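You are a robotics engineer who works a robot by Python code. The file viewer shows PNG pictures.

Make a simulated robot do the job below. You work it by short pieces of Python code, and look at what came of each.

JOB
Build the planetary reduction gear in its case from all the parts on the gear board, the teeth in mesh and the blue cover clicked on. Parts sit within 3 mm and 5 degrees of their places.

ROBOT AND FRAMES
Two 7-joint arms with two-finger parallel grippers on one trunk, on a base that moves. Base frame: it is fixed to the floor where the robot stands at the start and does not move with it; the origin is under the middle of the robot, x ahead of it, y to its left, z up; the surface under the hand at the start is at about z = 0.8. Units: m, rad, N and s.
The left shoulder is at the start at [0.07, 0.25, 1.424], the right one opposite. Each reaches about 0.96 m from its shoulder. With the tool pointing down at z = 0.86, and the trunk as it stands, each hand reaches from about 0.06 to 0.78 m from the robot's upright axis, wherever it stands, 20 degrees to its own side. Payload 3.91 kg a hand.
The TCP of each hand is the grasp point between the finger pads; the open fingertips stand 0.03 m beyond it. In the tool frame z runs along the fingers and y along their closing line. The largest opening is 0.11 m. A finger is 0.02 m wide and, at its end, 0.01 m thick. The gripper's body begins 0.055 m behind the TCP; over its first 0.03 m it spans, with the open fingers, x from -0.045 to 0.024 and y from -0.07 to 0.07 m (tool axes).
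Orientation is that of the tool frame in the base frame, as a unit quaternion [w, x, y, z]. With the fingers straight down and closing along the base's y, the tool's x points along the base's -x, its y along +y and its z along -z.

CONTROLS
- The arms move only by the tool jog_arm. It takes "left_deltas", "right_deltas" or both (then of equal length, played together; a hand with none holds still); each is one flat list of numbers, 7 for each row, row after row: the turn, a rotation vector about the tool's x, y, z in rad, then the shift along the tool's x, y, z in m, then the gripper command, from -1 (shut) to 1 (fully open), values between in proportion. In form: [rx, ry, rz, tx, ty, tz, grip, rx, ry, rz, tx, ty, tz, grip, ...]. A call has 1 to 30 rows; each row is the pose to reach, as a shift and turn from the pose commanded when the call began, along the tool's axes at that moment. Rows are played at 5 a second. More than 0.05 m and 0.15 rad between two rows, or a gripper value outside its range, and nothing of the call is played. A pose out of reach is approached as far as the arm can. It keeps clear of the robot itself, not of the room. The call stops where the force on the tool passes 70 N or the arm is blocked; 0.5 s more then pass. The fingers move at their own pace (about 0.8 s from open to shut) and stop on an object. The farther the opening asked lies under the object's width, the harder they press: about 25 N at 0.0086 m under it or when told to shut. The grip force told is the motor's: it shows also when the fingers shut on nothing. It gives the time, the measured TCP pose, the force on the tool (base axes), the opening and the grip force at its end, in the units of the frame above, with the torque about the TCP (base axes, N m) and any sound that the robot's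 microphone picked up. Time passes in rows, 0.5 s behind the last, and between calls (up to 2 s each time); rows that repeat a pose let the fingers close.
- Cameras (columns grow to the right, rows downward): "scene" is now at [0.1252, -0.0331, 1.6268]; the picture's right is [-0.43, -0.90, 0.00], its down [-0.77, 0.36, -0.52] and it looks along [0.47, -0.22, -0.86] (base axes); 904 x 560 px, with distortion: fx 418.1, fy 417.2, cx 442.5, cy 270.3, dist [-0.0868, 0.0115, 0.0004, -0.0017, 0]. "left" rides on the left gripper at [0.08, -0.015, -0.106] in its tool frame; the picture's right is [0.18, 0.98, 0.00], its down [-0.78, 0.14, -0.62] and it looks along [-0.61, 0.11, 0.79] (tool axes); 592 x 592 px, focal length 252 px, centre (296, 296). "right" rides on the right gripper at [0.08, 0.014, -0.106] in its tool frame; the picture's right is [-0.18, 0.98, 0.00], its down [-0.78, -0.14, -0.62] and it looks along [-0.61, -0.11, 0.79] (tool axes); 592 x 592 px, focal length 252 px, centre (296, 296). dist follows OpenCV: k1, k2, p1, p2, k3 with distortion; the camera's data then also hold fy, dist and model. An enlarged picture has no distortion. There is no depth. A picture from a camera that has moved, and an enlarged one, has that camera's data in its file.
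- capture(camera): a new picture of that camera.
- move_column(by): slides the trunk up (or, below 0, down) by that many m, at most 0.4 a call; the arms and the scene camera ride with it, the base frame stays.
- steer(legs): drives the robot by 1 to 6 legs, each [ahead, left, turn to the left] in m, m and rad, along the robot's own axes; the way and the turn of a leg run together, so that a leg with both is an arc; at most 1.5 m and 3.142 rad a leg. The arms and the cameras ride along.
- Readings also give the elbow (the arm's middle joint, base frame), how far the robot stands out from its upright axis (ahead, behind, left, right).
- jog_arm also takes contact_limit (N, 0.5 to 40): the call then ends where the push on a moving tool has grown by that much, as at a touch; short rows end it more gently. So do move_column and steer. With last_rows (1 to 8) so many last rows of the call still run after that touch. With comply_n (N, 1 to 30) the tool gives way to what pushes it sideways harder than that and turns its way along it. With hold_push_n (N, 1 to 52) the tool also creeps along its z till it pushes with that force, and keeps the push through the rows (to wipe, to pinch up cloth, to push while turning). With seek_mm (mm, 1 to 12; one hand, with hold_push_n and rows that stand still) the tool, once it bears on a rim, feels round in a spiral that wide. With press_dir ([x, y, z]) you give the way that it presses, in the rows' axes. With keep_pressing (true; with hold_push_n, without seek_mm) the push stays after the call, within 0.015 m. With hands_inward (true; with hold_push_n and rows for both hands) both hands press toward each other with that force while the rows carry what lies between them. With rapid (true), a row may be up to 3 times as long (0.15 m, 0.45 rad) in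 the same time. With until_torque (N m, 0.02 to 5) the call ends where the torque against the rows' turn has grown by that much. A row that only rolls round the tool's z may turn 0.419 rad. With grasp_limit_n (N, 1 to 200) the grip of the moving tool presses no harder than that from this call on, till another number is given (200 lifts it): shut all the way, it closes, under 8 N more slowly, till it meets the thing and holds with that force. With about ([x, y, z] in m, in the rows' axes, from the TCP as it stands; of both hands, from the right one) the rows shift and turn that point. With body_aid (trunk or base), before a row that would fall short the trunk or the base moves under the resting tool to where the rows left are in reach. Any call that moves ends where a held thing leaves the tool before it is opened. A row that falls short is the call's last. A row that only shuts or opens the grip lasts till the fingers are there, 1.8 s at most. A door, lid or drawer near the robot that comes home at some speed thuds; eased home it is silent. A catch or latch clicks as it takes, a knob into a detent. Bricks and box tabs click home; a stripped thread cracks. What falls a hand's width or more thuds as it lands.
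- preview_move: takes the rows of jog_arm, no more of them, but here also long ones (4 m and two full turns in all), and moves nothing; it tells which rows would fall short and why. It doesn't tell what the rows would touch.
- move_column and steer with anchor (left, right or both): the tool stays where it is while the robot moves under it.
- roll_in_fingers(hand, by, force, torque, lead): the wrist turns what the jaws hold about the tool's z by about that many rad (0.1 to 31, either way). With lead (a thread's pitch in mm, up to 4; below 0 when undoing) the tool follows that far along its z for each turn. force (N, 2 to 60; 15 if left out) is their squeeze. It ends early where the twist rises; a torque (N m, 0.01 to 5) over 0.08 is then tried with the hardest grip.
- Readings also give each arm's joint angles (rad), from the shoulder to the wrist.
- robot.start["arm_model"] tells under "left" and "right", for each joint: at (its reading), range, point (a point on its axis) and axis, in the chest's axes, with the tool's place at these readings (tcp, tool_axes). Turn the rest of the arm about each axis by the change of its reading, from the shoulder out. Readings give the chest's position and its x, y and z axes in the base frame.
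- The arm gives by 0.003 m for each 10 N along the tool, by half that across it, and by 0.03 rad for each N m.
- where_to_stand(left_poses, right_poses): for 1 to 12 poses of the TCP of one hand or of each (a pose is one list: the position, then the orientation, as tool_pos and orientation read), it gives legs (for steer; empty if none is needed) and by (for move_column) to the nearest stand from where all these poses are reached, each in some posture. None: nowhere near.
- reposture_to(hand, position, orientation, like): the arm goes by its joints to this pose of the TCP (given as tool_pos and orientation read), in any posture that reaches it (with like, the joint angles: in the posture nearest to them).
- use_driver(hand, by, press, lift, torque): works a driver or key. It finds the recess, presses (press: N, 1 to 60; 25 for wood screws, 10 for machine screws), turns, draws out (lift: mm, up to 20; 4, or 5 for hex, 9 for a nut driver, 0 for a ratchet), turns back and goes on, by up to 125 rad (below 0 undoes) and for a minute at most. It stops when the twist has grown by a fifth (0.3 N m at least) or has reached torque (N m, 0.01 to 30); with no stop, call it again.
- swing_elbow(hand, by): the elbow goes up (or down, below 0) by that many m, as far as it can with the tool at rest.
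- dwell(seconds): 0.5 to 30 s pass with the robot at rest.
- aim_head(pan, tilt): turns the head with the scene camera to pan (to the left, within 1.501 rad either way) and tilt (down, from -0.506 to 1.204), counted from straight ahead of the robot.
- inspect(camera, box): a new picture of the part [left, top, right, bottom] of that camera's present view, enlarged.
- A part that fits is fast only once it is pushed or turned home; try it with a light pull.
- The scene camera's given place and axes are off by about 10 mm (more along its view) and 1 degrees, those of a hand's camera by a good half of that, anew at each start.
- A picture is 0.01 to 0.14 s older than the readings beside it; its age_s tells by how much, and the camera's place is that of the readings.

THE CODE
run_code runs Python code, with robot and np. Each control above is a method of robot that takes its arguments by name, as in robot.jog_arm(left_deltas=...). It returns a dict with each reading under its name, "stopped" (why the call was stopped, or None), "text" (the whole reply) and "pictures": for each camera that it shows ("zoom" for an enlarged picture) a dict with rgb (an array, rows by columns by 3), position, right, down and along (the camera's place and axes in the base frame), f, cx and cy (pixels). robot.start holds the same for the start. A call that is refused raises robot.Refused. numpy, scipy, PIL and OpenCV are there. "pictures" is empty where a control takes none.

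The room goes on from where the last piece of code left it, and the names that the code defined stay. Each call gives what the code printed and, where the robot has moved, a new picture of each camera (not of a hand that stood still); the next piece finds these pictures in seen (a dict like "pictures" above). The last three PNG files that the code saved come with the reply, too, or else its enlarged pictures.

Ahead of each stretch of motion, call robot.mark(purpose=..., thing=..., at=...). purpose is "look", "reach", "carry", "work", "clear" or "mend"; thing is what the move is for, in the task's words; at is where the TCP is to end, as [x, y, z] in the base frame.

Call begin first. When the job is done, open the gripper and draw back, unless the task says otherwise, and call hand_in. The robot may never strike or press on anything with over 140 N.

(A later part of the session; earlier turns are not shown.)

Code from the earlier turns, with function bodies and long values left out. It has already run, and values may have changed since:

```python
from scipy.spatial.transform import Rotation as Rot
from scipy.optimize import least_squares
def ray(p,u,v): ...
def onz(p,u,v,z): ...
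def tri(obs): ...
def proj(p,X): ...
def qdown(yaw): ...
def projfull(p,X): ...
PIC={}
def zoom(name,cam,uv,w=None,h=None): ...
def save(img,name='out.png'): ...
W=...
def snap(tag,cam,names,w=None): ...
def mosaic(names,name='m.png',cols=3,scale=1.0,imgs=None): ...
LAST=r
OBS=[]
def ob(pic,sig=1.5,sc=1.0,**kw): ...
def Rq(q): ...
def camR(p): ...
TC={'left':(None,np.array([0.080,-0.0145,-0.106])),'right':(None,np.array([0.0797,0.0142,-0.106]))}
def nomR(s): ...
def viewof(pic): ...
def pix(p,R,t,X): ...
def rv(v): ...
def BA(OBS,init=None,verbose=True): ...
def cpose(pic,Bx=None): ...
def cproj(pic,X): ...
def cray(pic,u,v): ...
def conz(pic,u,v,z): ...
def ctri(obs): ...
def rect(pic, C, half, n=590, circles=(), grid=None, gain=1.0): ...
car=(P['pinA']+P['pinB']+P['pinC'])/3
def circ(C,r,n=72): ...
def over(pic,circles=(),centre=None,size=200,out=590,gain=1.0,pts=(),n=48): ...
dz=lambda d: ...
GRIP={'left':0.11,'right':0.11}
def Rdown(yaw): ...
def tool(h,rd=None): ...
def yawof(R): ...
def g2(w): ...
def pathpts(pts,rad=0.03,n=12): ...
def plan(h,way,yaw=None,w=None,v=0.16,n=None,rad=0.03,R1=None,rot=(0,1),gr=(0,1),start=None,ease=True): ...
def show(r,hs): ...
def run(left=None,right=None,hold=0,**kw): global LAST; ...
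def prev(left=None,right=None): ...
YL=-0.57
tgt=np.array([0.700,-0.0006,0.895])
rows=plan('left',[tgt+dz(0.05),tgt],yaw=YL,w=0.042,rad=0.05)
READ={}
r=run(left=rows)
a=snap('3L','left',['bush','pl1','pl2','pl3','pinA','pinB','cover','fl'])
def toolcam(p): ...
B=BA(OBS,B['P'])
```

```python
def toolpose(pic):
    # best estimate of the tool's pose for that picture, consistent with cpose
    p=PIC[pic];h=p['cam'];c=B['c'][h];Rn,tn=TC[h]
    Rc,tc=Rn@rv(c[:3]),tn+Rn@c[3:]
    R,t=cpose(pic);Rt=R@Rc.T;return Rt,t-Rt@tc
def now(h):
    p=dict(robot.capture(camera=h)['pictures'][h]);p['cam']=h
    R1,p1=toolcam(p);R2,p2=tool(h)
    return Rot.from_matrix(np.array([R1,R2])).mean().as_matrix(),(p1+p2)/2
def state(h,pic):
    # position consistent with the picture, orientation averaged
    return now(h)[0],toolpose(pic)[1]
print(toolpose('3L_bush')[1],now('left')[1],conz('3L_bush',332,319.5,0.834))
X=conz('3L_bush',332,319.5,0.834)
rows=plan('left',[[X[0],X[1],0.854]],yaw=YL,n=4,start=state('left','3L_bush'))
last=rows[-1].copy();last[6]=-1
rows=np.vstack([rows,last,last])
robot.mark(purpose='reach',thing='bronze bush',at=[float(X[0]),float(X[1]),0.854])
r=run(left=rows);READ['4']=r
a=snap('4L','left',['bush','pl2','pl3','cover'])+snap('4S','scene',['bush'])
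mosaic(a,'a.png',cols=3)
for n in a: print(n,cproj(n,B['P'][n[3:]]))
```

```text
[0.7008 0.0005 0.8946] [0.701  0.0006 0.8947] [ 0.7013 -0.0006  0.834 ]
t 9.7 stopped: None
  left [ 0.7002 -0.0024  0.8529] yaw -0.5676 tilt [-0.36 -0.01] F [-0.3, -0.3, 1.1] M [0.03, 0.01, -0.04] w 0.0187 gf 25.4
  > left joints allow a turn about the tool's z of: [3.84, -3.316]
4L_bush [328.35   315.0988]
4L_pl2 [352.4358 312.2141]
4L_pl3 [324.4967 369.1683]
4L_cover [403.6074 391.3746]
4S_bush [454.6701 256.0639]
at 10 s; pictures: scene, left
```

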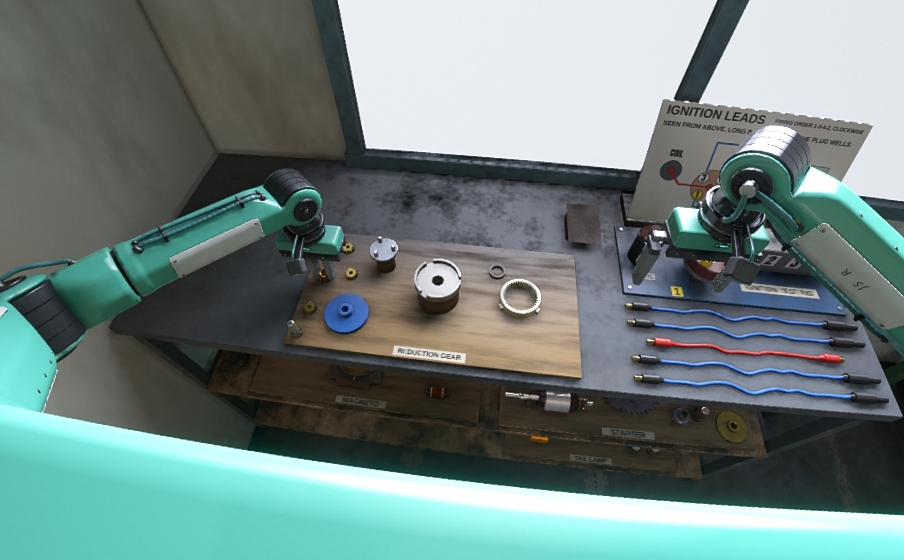

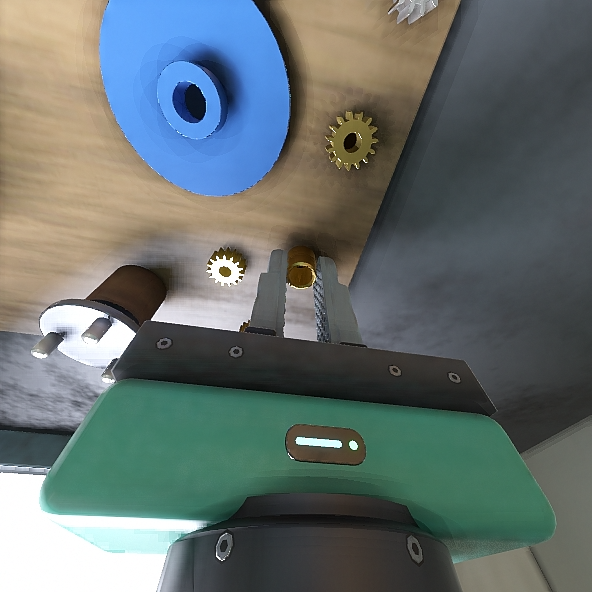

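View /workdir/runs/start0/a.png

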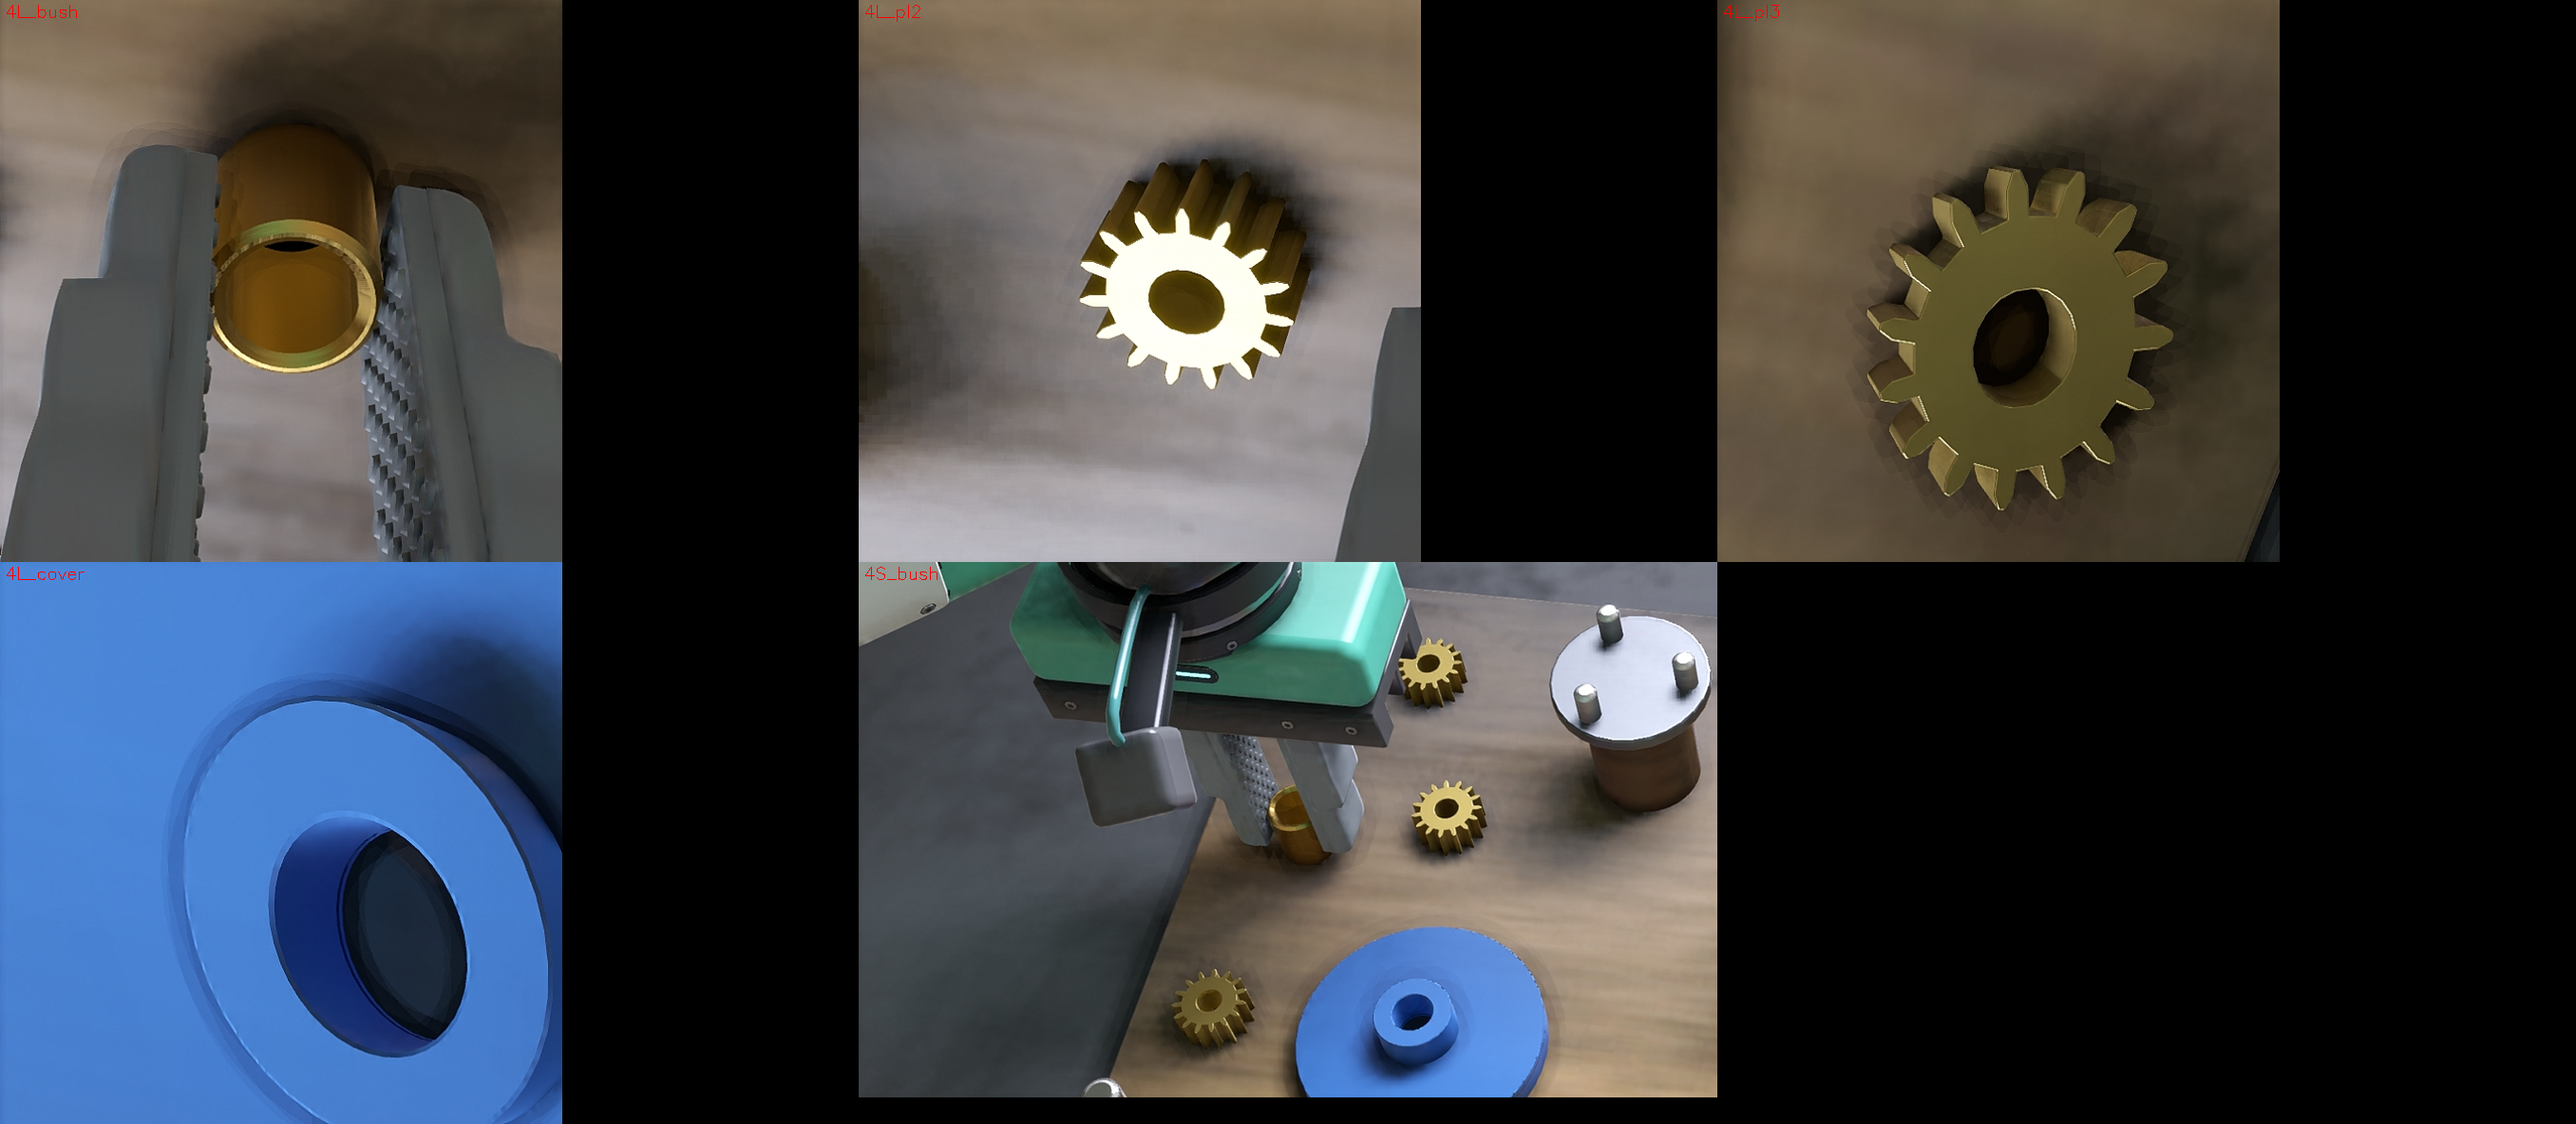

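```python
sc=2576/2712
ob('4L_pl2',pl2=(1186/sc-904,302/sc));ob('4L_pl3',pl3=(2025/sc-1808,348.5/sc));ob('4L_cover',sig=4,cover=(368/sc,935/sc-592))
ob('4S_bush',pl1=(1428.5/sc-904,663.5/sc-592),pl2=(1446.5/sc-904,809/sc-592),pl3=(1209/sc-904,1001/sc-592),cover=(1412.5/sc-904,1013/sc-592))
B=BA(OBS,B['P']);P=B['P']
Rt,pt=toolpose('4L_bush');X=conz('4L_bush',294/sc,303/sc,P['bush'][2])
print('tool',pt,'bush top',X,'in tool',Rt.T@(X-pt))
HELD=Rt.T@(X-pt)
C=P['case'].copy()
Rl=Rdown(YL);tl=C+dz(0.024+0.022)-Rl@HELD
p0=now('left')[1]
rl=plan('left',[p0+dz(0.10),tl+dz(0.03),tl],yaw=YL,n=14,rad=[0.05,0.025],start=now('left'))
rr=plan('right',[[0.47,-0.40,0.985]],yaw=0.15,w=0.055,n=14,start=now('right'))
print(tl);prev(left=rl,right=rr)
```

```text
cost 25.62171248455806 316
cam [[-0.0069 -0.0086  0.0066  0.0067  0.0042  0.0047]
 [ 0.0009 -0.0037 -0.0023 -0.0025 -0.0001 -0.0066]
 [ 0.0005 -0.0008 -0.0019  0.0006 -0.0019  0.003 ]] 
sd [[0.0027 0.0032 0.0019 0.0026 0.0023 0.0017]
 [0.0022 0.0023 0.0016 0.0004 0.0006 0.0013]
 [0.0033 0.0021 0.0016 0.0004 0.0007 0.0013]] 
base [ 0.0005 -0.0002 -0.0002] fing [0.0096 0.03   0.0551]
bush [ 0.7008 -0.0006  0.8349] [0.761  0.4464 1.4821]
case [ 0.564  -0.1866  0.8669] [0.7741 0.5694 1.4943]
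cover [ 0.6026 -0.0131  0.8342] [0.7173 0.4828 1.4919]
fl [ 0.8236 -0.0347  0.8092] [0.9751 0.5805 1.5934]
fr [ 0.5288 -0.4864  0.8092] [1.4592 1.6453 1.6058]
nl [0.5988 0.1128 0.8092] [0.8142 0.5638 1.5924]
pinA [ 0.6679 -0.1049  0.8787] [0.7188 0.4627 1.4144]
pinB [ 0.6972 -0.1243  0.8787] [0.7448 0.482  1.4236]
pinC [ 0.6659 -0.14    0.8787] [0.7325 0.4976 1.4174]
pl1 [ 0.7502 -0.0652  0.823 ] [0.8121 0.5085 1.4714]
pl2 [ 0.6844 -0.0502  0.823 ] [0.7502 0.4629 1.4651]
pl3 [0.6445 0.047  0.823 ] [0.7394 0.4576 1.4796]
ring [ 0.4833 -0.3207  0.8343] [1.106  0.794  2.0659]
sun [0.6036 0.0833 0.8569] [0.7824 0.5207 1.5423]
washer [ 0.5623 -0.3168  0.8186] [0.938  0.6591 1.5809]
tool [ 0.6993 -0.0018  0.8541] bush top [ 0.7001 -0.002   0.8349] in tool [-0.0008  0.0003  0.0192]
[ 0.5632 -0.1864  0.9321]
every row is in reach
at 10 s; pictures: scene
```

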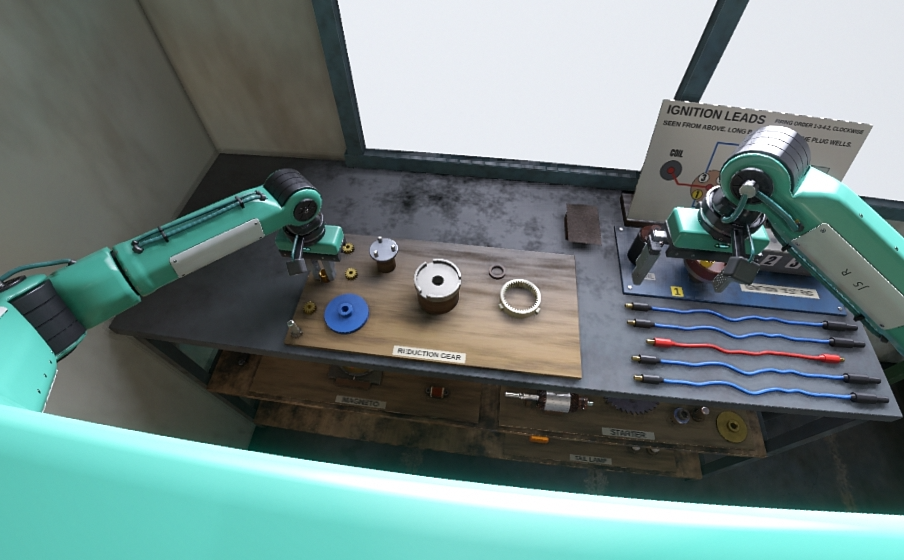

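```python
robot.mark(purpose='carry',thing='bronze bush into the case',at=[0.5632,-0.1864,0.898])
r=run(left=rl,right=rr);READ['5']=r
W.update({k:v.copy() for k,v in B['P'].items()})
a=snap('5L','left',['case',('casew',C),('held',tl-dz(0.03)),'pinC','washer'],w={'casew':200})
b=snap('5R','right',['case','washer','ring',('held',tl-dz(0.03))])
c=snap('5S','scene',['case'])
mosaic(a,'a.png',cols=3);mosaic(b,'b.png',cols=2);mosaic(c,'c.png')
for n in a+b: 
    if n[3:] in P: print(n,cproj(n,P[n[3:]]))
```

```text
t 13.4 stopped: None
  left [ 0.5642 -0.1856  0.9325] yaw -0.5777 tilt [-0.02 -0.47] F [-0.6, -0.5, -0.8] M [-0.01, 0.02, -0.01] w 0.0187 gf 24.8
  right [ 0.4679 -0.3981  0.9866] yaw 0.1522 tilt [-0.01  0.11] F [-0.3, -0.5, -0.1] M [0.04, 0.0, 0.01] w 0.0551 gf 0.0
  > left joints allow a turn about the tool's z of: [4.189, -2.094]
  > right joints allow a turn about the tool's z of: [6.109, -0.175]
5L_case [324.9426 307.5906]
5L_pinC [299.6306 294.5174]
5L_washer [338.7812 304.0365]
5R_case [307.0797 306.3733]
5R_washer [298.5757 306.1181]
5R_ring [302.0195 303.628 ]
at 13 s; pictures: scene, right, left, a.png, b.png, c.png
```

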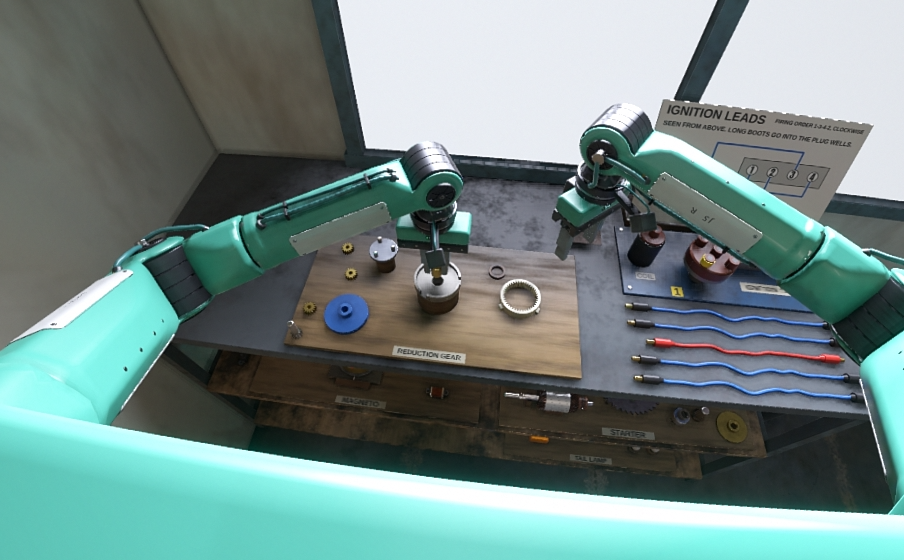

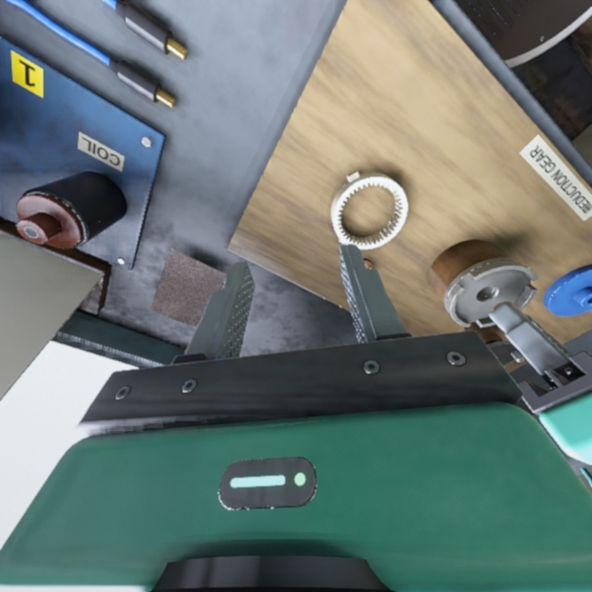

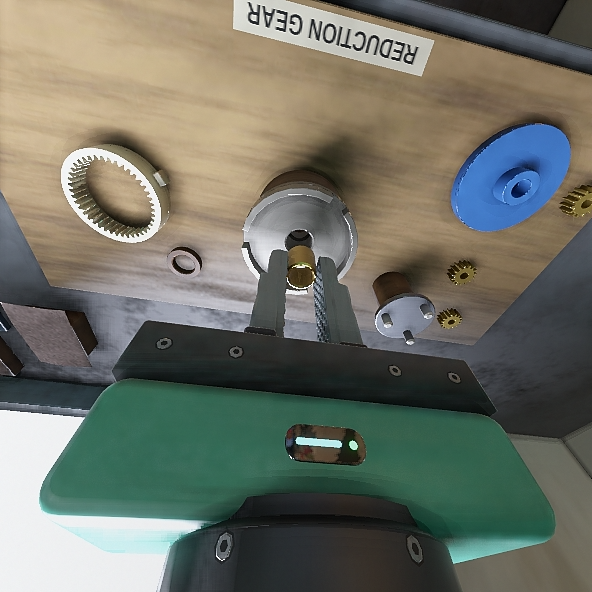

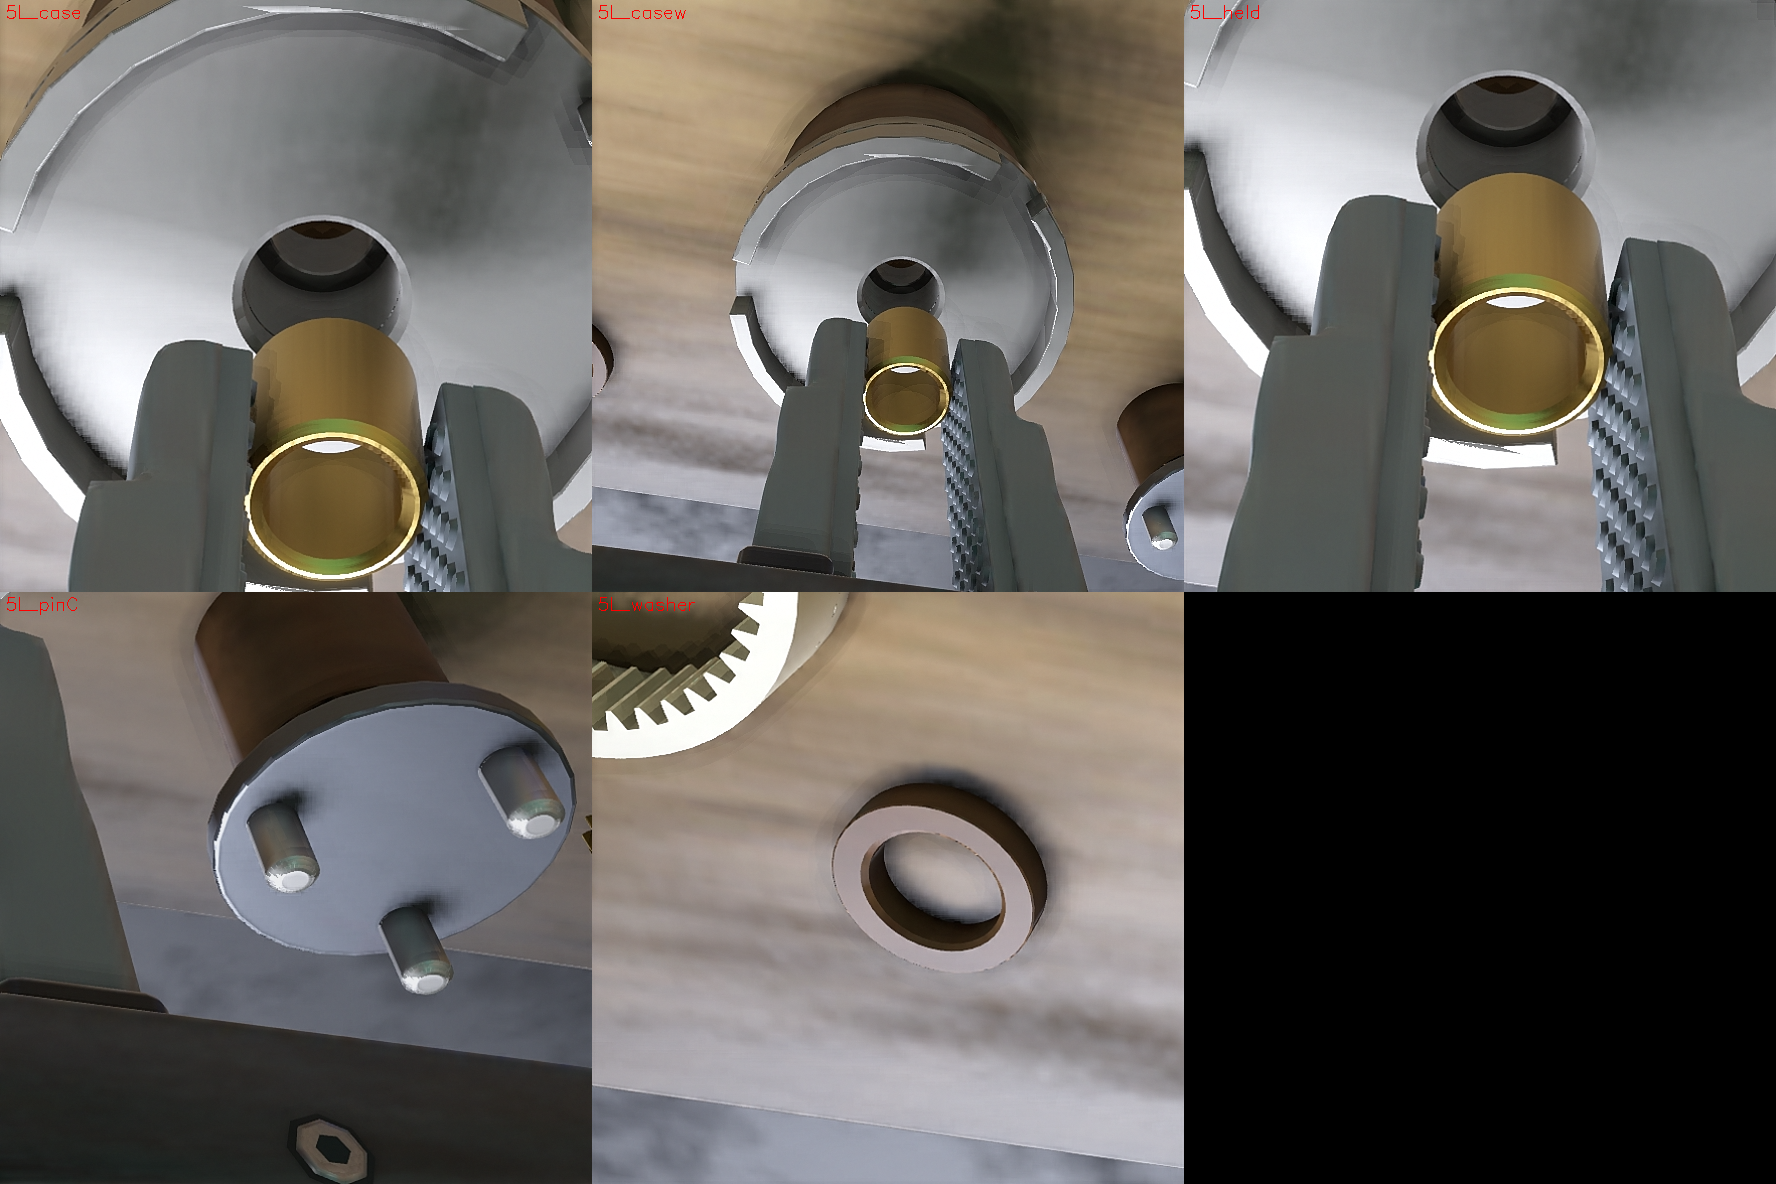

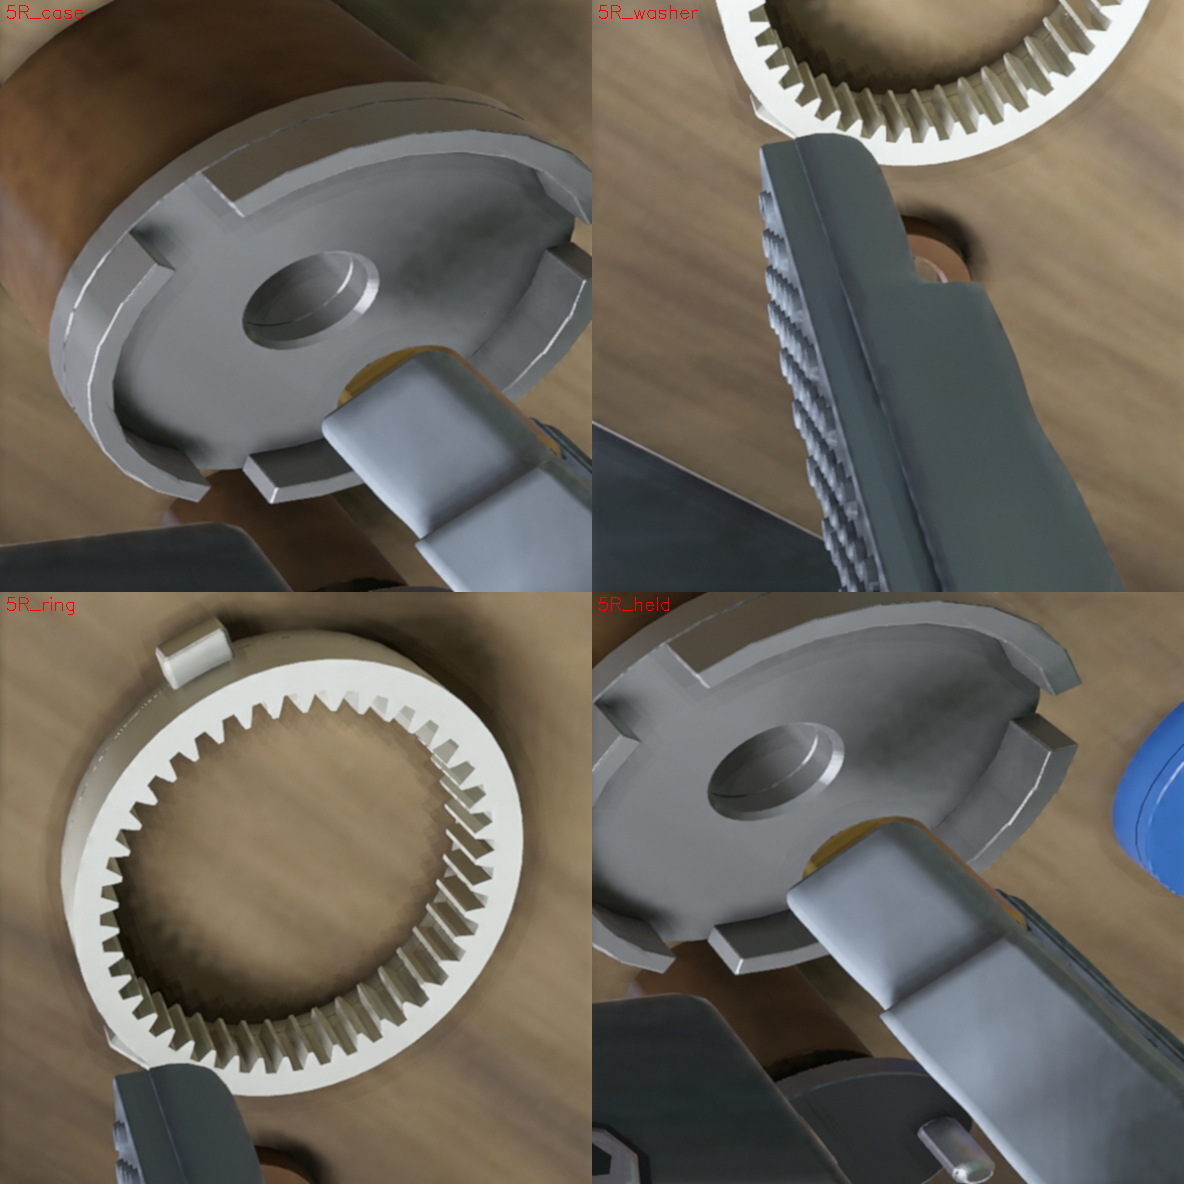

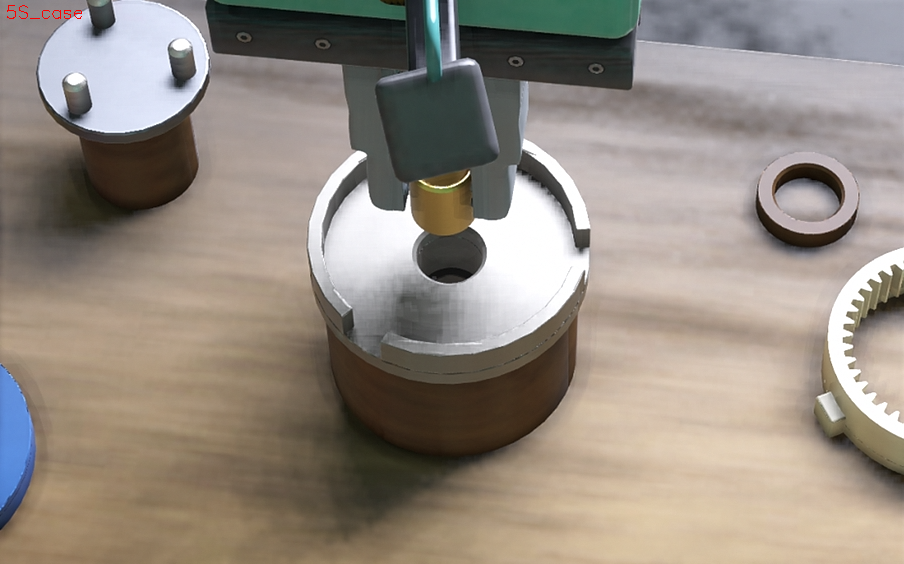

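```python
from scipy.ndimage import map_coordinates,gaussian_filter1d,gaussian_filter
def fitcircle(pic,C0,r0,band=0.0012,arc=None,pol=0,fixr=False,n=180,iters=3,ch=None,tol=0.00012,ret=False):
    im=PIC[pic]['rgb'].astype(float)
    chans=[gaussian_filter(im[...,k],0.7) for k in range(3)] if ch is None else [gaussian_filter(im@np.array(ch,float),0.7)]
    C=np.array(C0,float);r_=r0;rng=np.random.default_rng(0)
    a=np.linspace(0,2*np.pi,n,endpoint=False)
    if arc is not None:
        m=np.zeros(n,bool)
        for lo,hi in arc: m|=((np.degrees(a)-lo)%360)<=((hi-lo)%360)
        a=a[m]
    for it in range(iters):
        bd=band if it==0 else max(band/2.5,0.0003)
        t=np.arange(-bd-0.0002,bd+0.0002,0.00003)
        D=np.stack([np.cos(a),np.sin(a),0*a],1)
        Pp=C+D[:,None]*(r_+t)[None,:,None];uv=cproj(pic,Pp)-0.5
        ok=((uv>1).all(-1)&(uv[...,0]<im.shape[1]-2)&(uv[...,1]<im.shape[0]-2)).all(1)
        G=np.stack([gaussian_filter1d(map_coordinates(c,[uv[...,1],uv[...,0]],order=1),1.5,axis=1,order=1) for c in chans],-1)
        g=np.linalg.norm(G,axis=-1) if pol==0 else np.maximum(pol*G.sum(-1),0)
        pts=[];idx=[];st=[]
        for i in np.where(ok)[0]:
            gi=g[i];pk=[j for j in range(6,len(t)-6) if gi[j]>=gi[j-1] and gi[j]>gi[j+1] and gi[j]>0.35*gi.max() and gi[j]>0.4]
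            for j in sorted(pk,key=lambda j:-gi[j])[:3]: pts.append(Pp[i,j,:2]);idx.append(i);st.append(gi[j]/gi.max())
        pts=np.array(pts);idx=np.array(idx);st=np.array(st)
        best=None
        for k in range(600):
            q=pts[rng.choice(len(pts),3,replace=False)]
            A=2*(q[1:]-q[0]);bb=((q[1:]-C[:2])**2).sum(1)-((q[0]-C[:2])**2).sum()
            if abs(np.linalg.det(A))<1e-9: continue
            c=C[:2]+np.linalg.solve(A,bb);rr_=np.linalg.norm(q[0]-c)
            if abs(rr_-r0)>(0.0003 if fixr else band*0.7) or np.linalg.norm(c-C[:2])>bd*1.2: continue
            e=np.abs(np.linalg.norm(pts-c,axis=1)-rr_);s=(st*np.clip(1-(e/tol/1.5)**2,0,1)).sum()
            if best is None or s>best[0]: best=(s,c,rr_)
        _,c,r_=best
        for k in range(3):
            e=np.abs(np.linalg.norm(pts-c,axis=1)-r_);m=e<tol*1.5
            f=lambda x:(np.linalg.norm(pts[m]-x[:2],axis=1)-(r0 if (fixr and k==2) else x[2]))*1000
            x=least_squares(f,np.r_[c,r_],x_scale=1e-3).x;c=x[:2];r_=r0 if (fixr and k==2) else x[2]
        C[:2]=c
    info=dict(n=len(set(idx[m])),of=int(ok.sum()),rms=round(float(np.std(f(x))),3))
    return (C,r_,info,np.c_[pts[m],np.full(m.sum(),C[2])]) if ret else (C,r_,info)
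def obc(pic,name,r0,C0=None,sig=1.0,**kw):
    C,r_,info=fitcircle(pic,B['P'][name] if C0 is None else C0,r0,**kw)
    uv=cproj(pic,C);old=[o for o in OBS if o[0]==pic and o[1]==name]
    for o in old: OBS.remove(o)
    OBS.append((pic,name,uv[0],uv[1],sig));print(pic,name,C,'r %.2f'%(r_*1000),info,uv,[o[2:4] for o in old]);return C,r_
ims=[]
for pic,kw in [('5L_case',dict(arc=[(40,260)],pol=1)),('5R_case',{}),('5S_case',dict(pol=1,arc=[(30,280)])),('1L_case',{}),('2S_case',dict(pol=1)),('1S_case',dict(pol=1)),('1R_case',{}),('0R_case',{})]:
    C_,r_=obc(pic,'case',0.0114,band=0.002,**kw);ims.append(rect(pic,C_,0.015,n=440,circles=[r_]))
mosaic(None,'a.png',imgs=ims,cols=4)
ims=[]
for pic in ['5L_washer','1L_washer','2L_washer','5S_case','2S_ring','2R_ring','1R_ring','0R_ring']:
    C_,r_=obc(pic,'washer',0.0167,band=0.002);ims.append(rect(pic,C_,0.02,n=440,circles=[r_]))
mosaic(None,'b.png',imgs=ims,cols=4)
ims=[]
for pic in ['5R_ring','2R_ring','1R_ring','0R_ring','2S_ring','1S_ring','0S_s_right','1L_ring']:
    C_,r_=obc(pic,'ring',0.038,band=0.0025,pol=-1,tol=0.0002);ims.append(rect(pic,C_,0.045,n=440,circles=[r_]))
mosaic(None,'c.png',imgs=ims,cols=4)
```

```text
5L_case case [ 0.5625 -0.1863  0.8669] r 10.07 {'n': 97, 'of': 111, 'rms': 0.03} [322.0207 296.7169] []
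5R_case case [ 0.563  -0.1864  0.8669] r 11.47 {'n': 168, 'of': 180, 'rms': 0.056} [310.2754 301.8217] []
5S_case case [ 0.5631 -0.1862  0.8669] r 10.21 {'n': 115, 'of': 125, 'rms': 0.069} [449.7221 255.386 ] []
1L_case case [ 0.5646 -0.1861  0.8669] r 10.21 {'n': 161, 'of': 180, 'rms': 0.042} [335.107  126.7329] [(331.3333333333333, 124.0)]
2S_case case [ 0.5636 -0.1865  0.8669] r 11.42 {'n': 129, 'of': 180, 'rms': 0.05} [437.388  276.8658] [(437.5, 276.0)]
1S_case case [ 0.5636 -0.1865  0.8669] r 11.43 {'n': 124, 'of': 180, 'rms': 0.061} [444.5893 275.6975] [(444.5, 275.0)]
1R_case case [ 0.5644 -0.1866  0.8669] r 11.46 {'n': 155, 'of': 180, 'rms': 0.072} [383.0712 249.05  ] [(383.0, 247.0)]
0R_case case [ 0.564  -0.1871  0.8669] r 10.17 {'n': 158, 'of': 180, 'rms': 0.069} [301.1606 313.0755] [(303.0, 313.5)]
5L_washer washer [ 0.5619 -0.3159  0.8186] r 16.51 {'n': 174, 'of': 180, 'rms': 0.057} [341.7957 300.2579] []
1L_washer washer [ 0.5626 -0.3166  0.8186] r 16.61 {'n': 160, 'of': 180, 'rms': 0.061} [330.5193 228.5301] [(329.3333333333333, 226.66666666666666)]
2L_washer washer [ 0.5623 -0.3171  0.8186] r 16.67 {'n': 114, 'of': 125, 'rms': 0.048} [ 79.6889 191.1787] [(86.0, 189.0)]
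5S_case washer [ 0.5622 -0.3172  0.8186] r 16.67 {'n': 149, 'of': 180, 'rms': 0.085} [808.4735 192.7663] []
2S_ring washer [ 0.562  -0.3171  0.8186] r 16.67 {'n': 152, 'of': 180, 'rms': 0.076} [292.3795 132.2129] []
2R_ring washer [ 0.5632 -0.3173  0.8186] r 16.89 {'n': 115, 'of': 180, 'rms': 0.088} [466.9275 442.7197] [(468.0, 439.0)]
1R_ring washer [ 0.5631 -0.3174  0.8186] r 16.93 {'n': 126, 'of': 180, 'rms': 0.088} [445.891  423.5143] [(447.0, 421.0)]
0R_ring washer [ 0.563  -0.317   0.8186] r 16.87 {'n': 139, 'of': 180, 'rms': 0.076} [358.3897 516.7598] [(358.5, 513.0)]
5R_ring ring [ 0.4835 -0.322   0.8343] r 37.74 {'n': 163, 'of': 180, 'rms': 0.043} [294.7639 305.0696] []
2R_ring ring [ 0.4841 -0.3222  0.8343] r 37.84 {'n': 177, 'of': 180, 'rms': 0.079} [357.9575 230.8209] [(364.0, 218.0)]
1R_ring ring [ 0.4843 -0.3222  0.8343] r 37.95 {'n': 175, 'of': 180, 'rms': 0.077} [335.3387 240.6471] [(338.0, 233.0)]
0R_ring ring [ 0.4852 -0.3213  0.8343] r 37.78 {'n': 180, 'of': 180, 'rms': 0.052} [280.745  232.9045] [(281.0, 225.0)]
2S_ring ring [ 0.4835 -0.3209  0.8343] r 38.01 {'n': 180, 'of': 180, 'rms': 0.067} [431.9187 281.5786] [(432.0, 282.0)]
1S_ring ring [ 0.4836 -0.321   0.8343] r 38.03 {'n': 180, 'of': 180, 'rms': 0.063} [438.2142 283.2469] [(438.0, 284.0)]
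0S_s_right ring [ 0.4838 -0.3209  0.8343] r 37.98 {'n': 180, 'of': 180, 'rms': 0.071} [696.5802 352.9341] [(697.0, 353.0)]
1L_ring ring [ 0.4858 -0.3202  0.8343] r 37.75 {'n': 76, 'of': 81, 'rms': 0.035} [143.2423  21.2074] []
at 13 s; pictures: a.png, b.png, c.png
```

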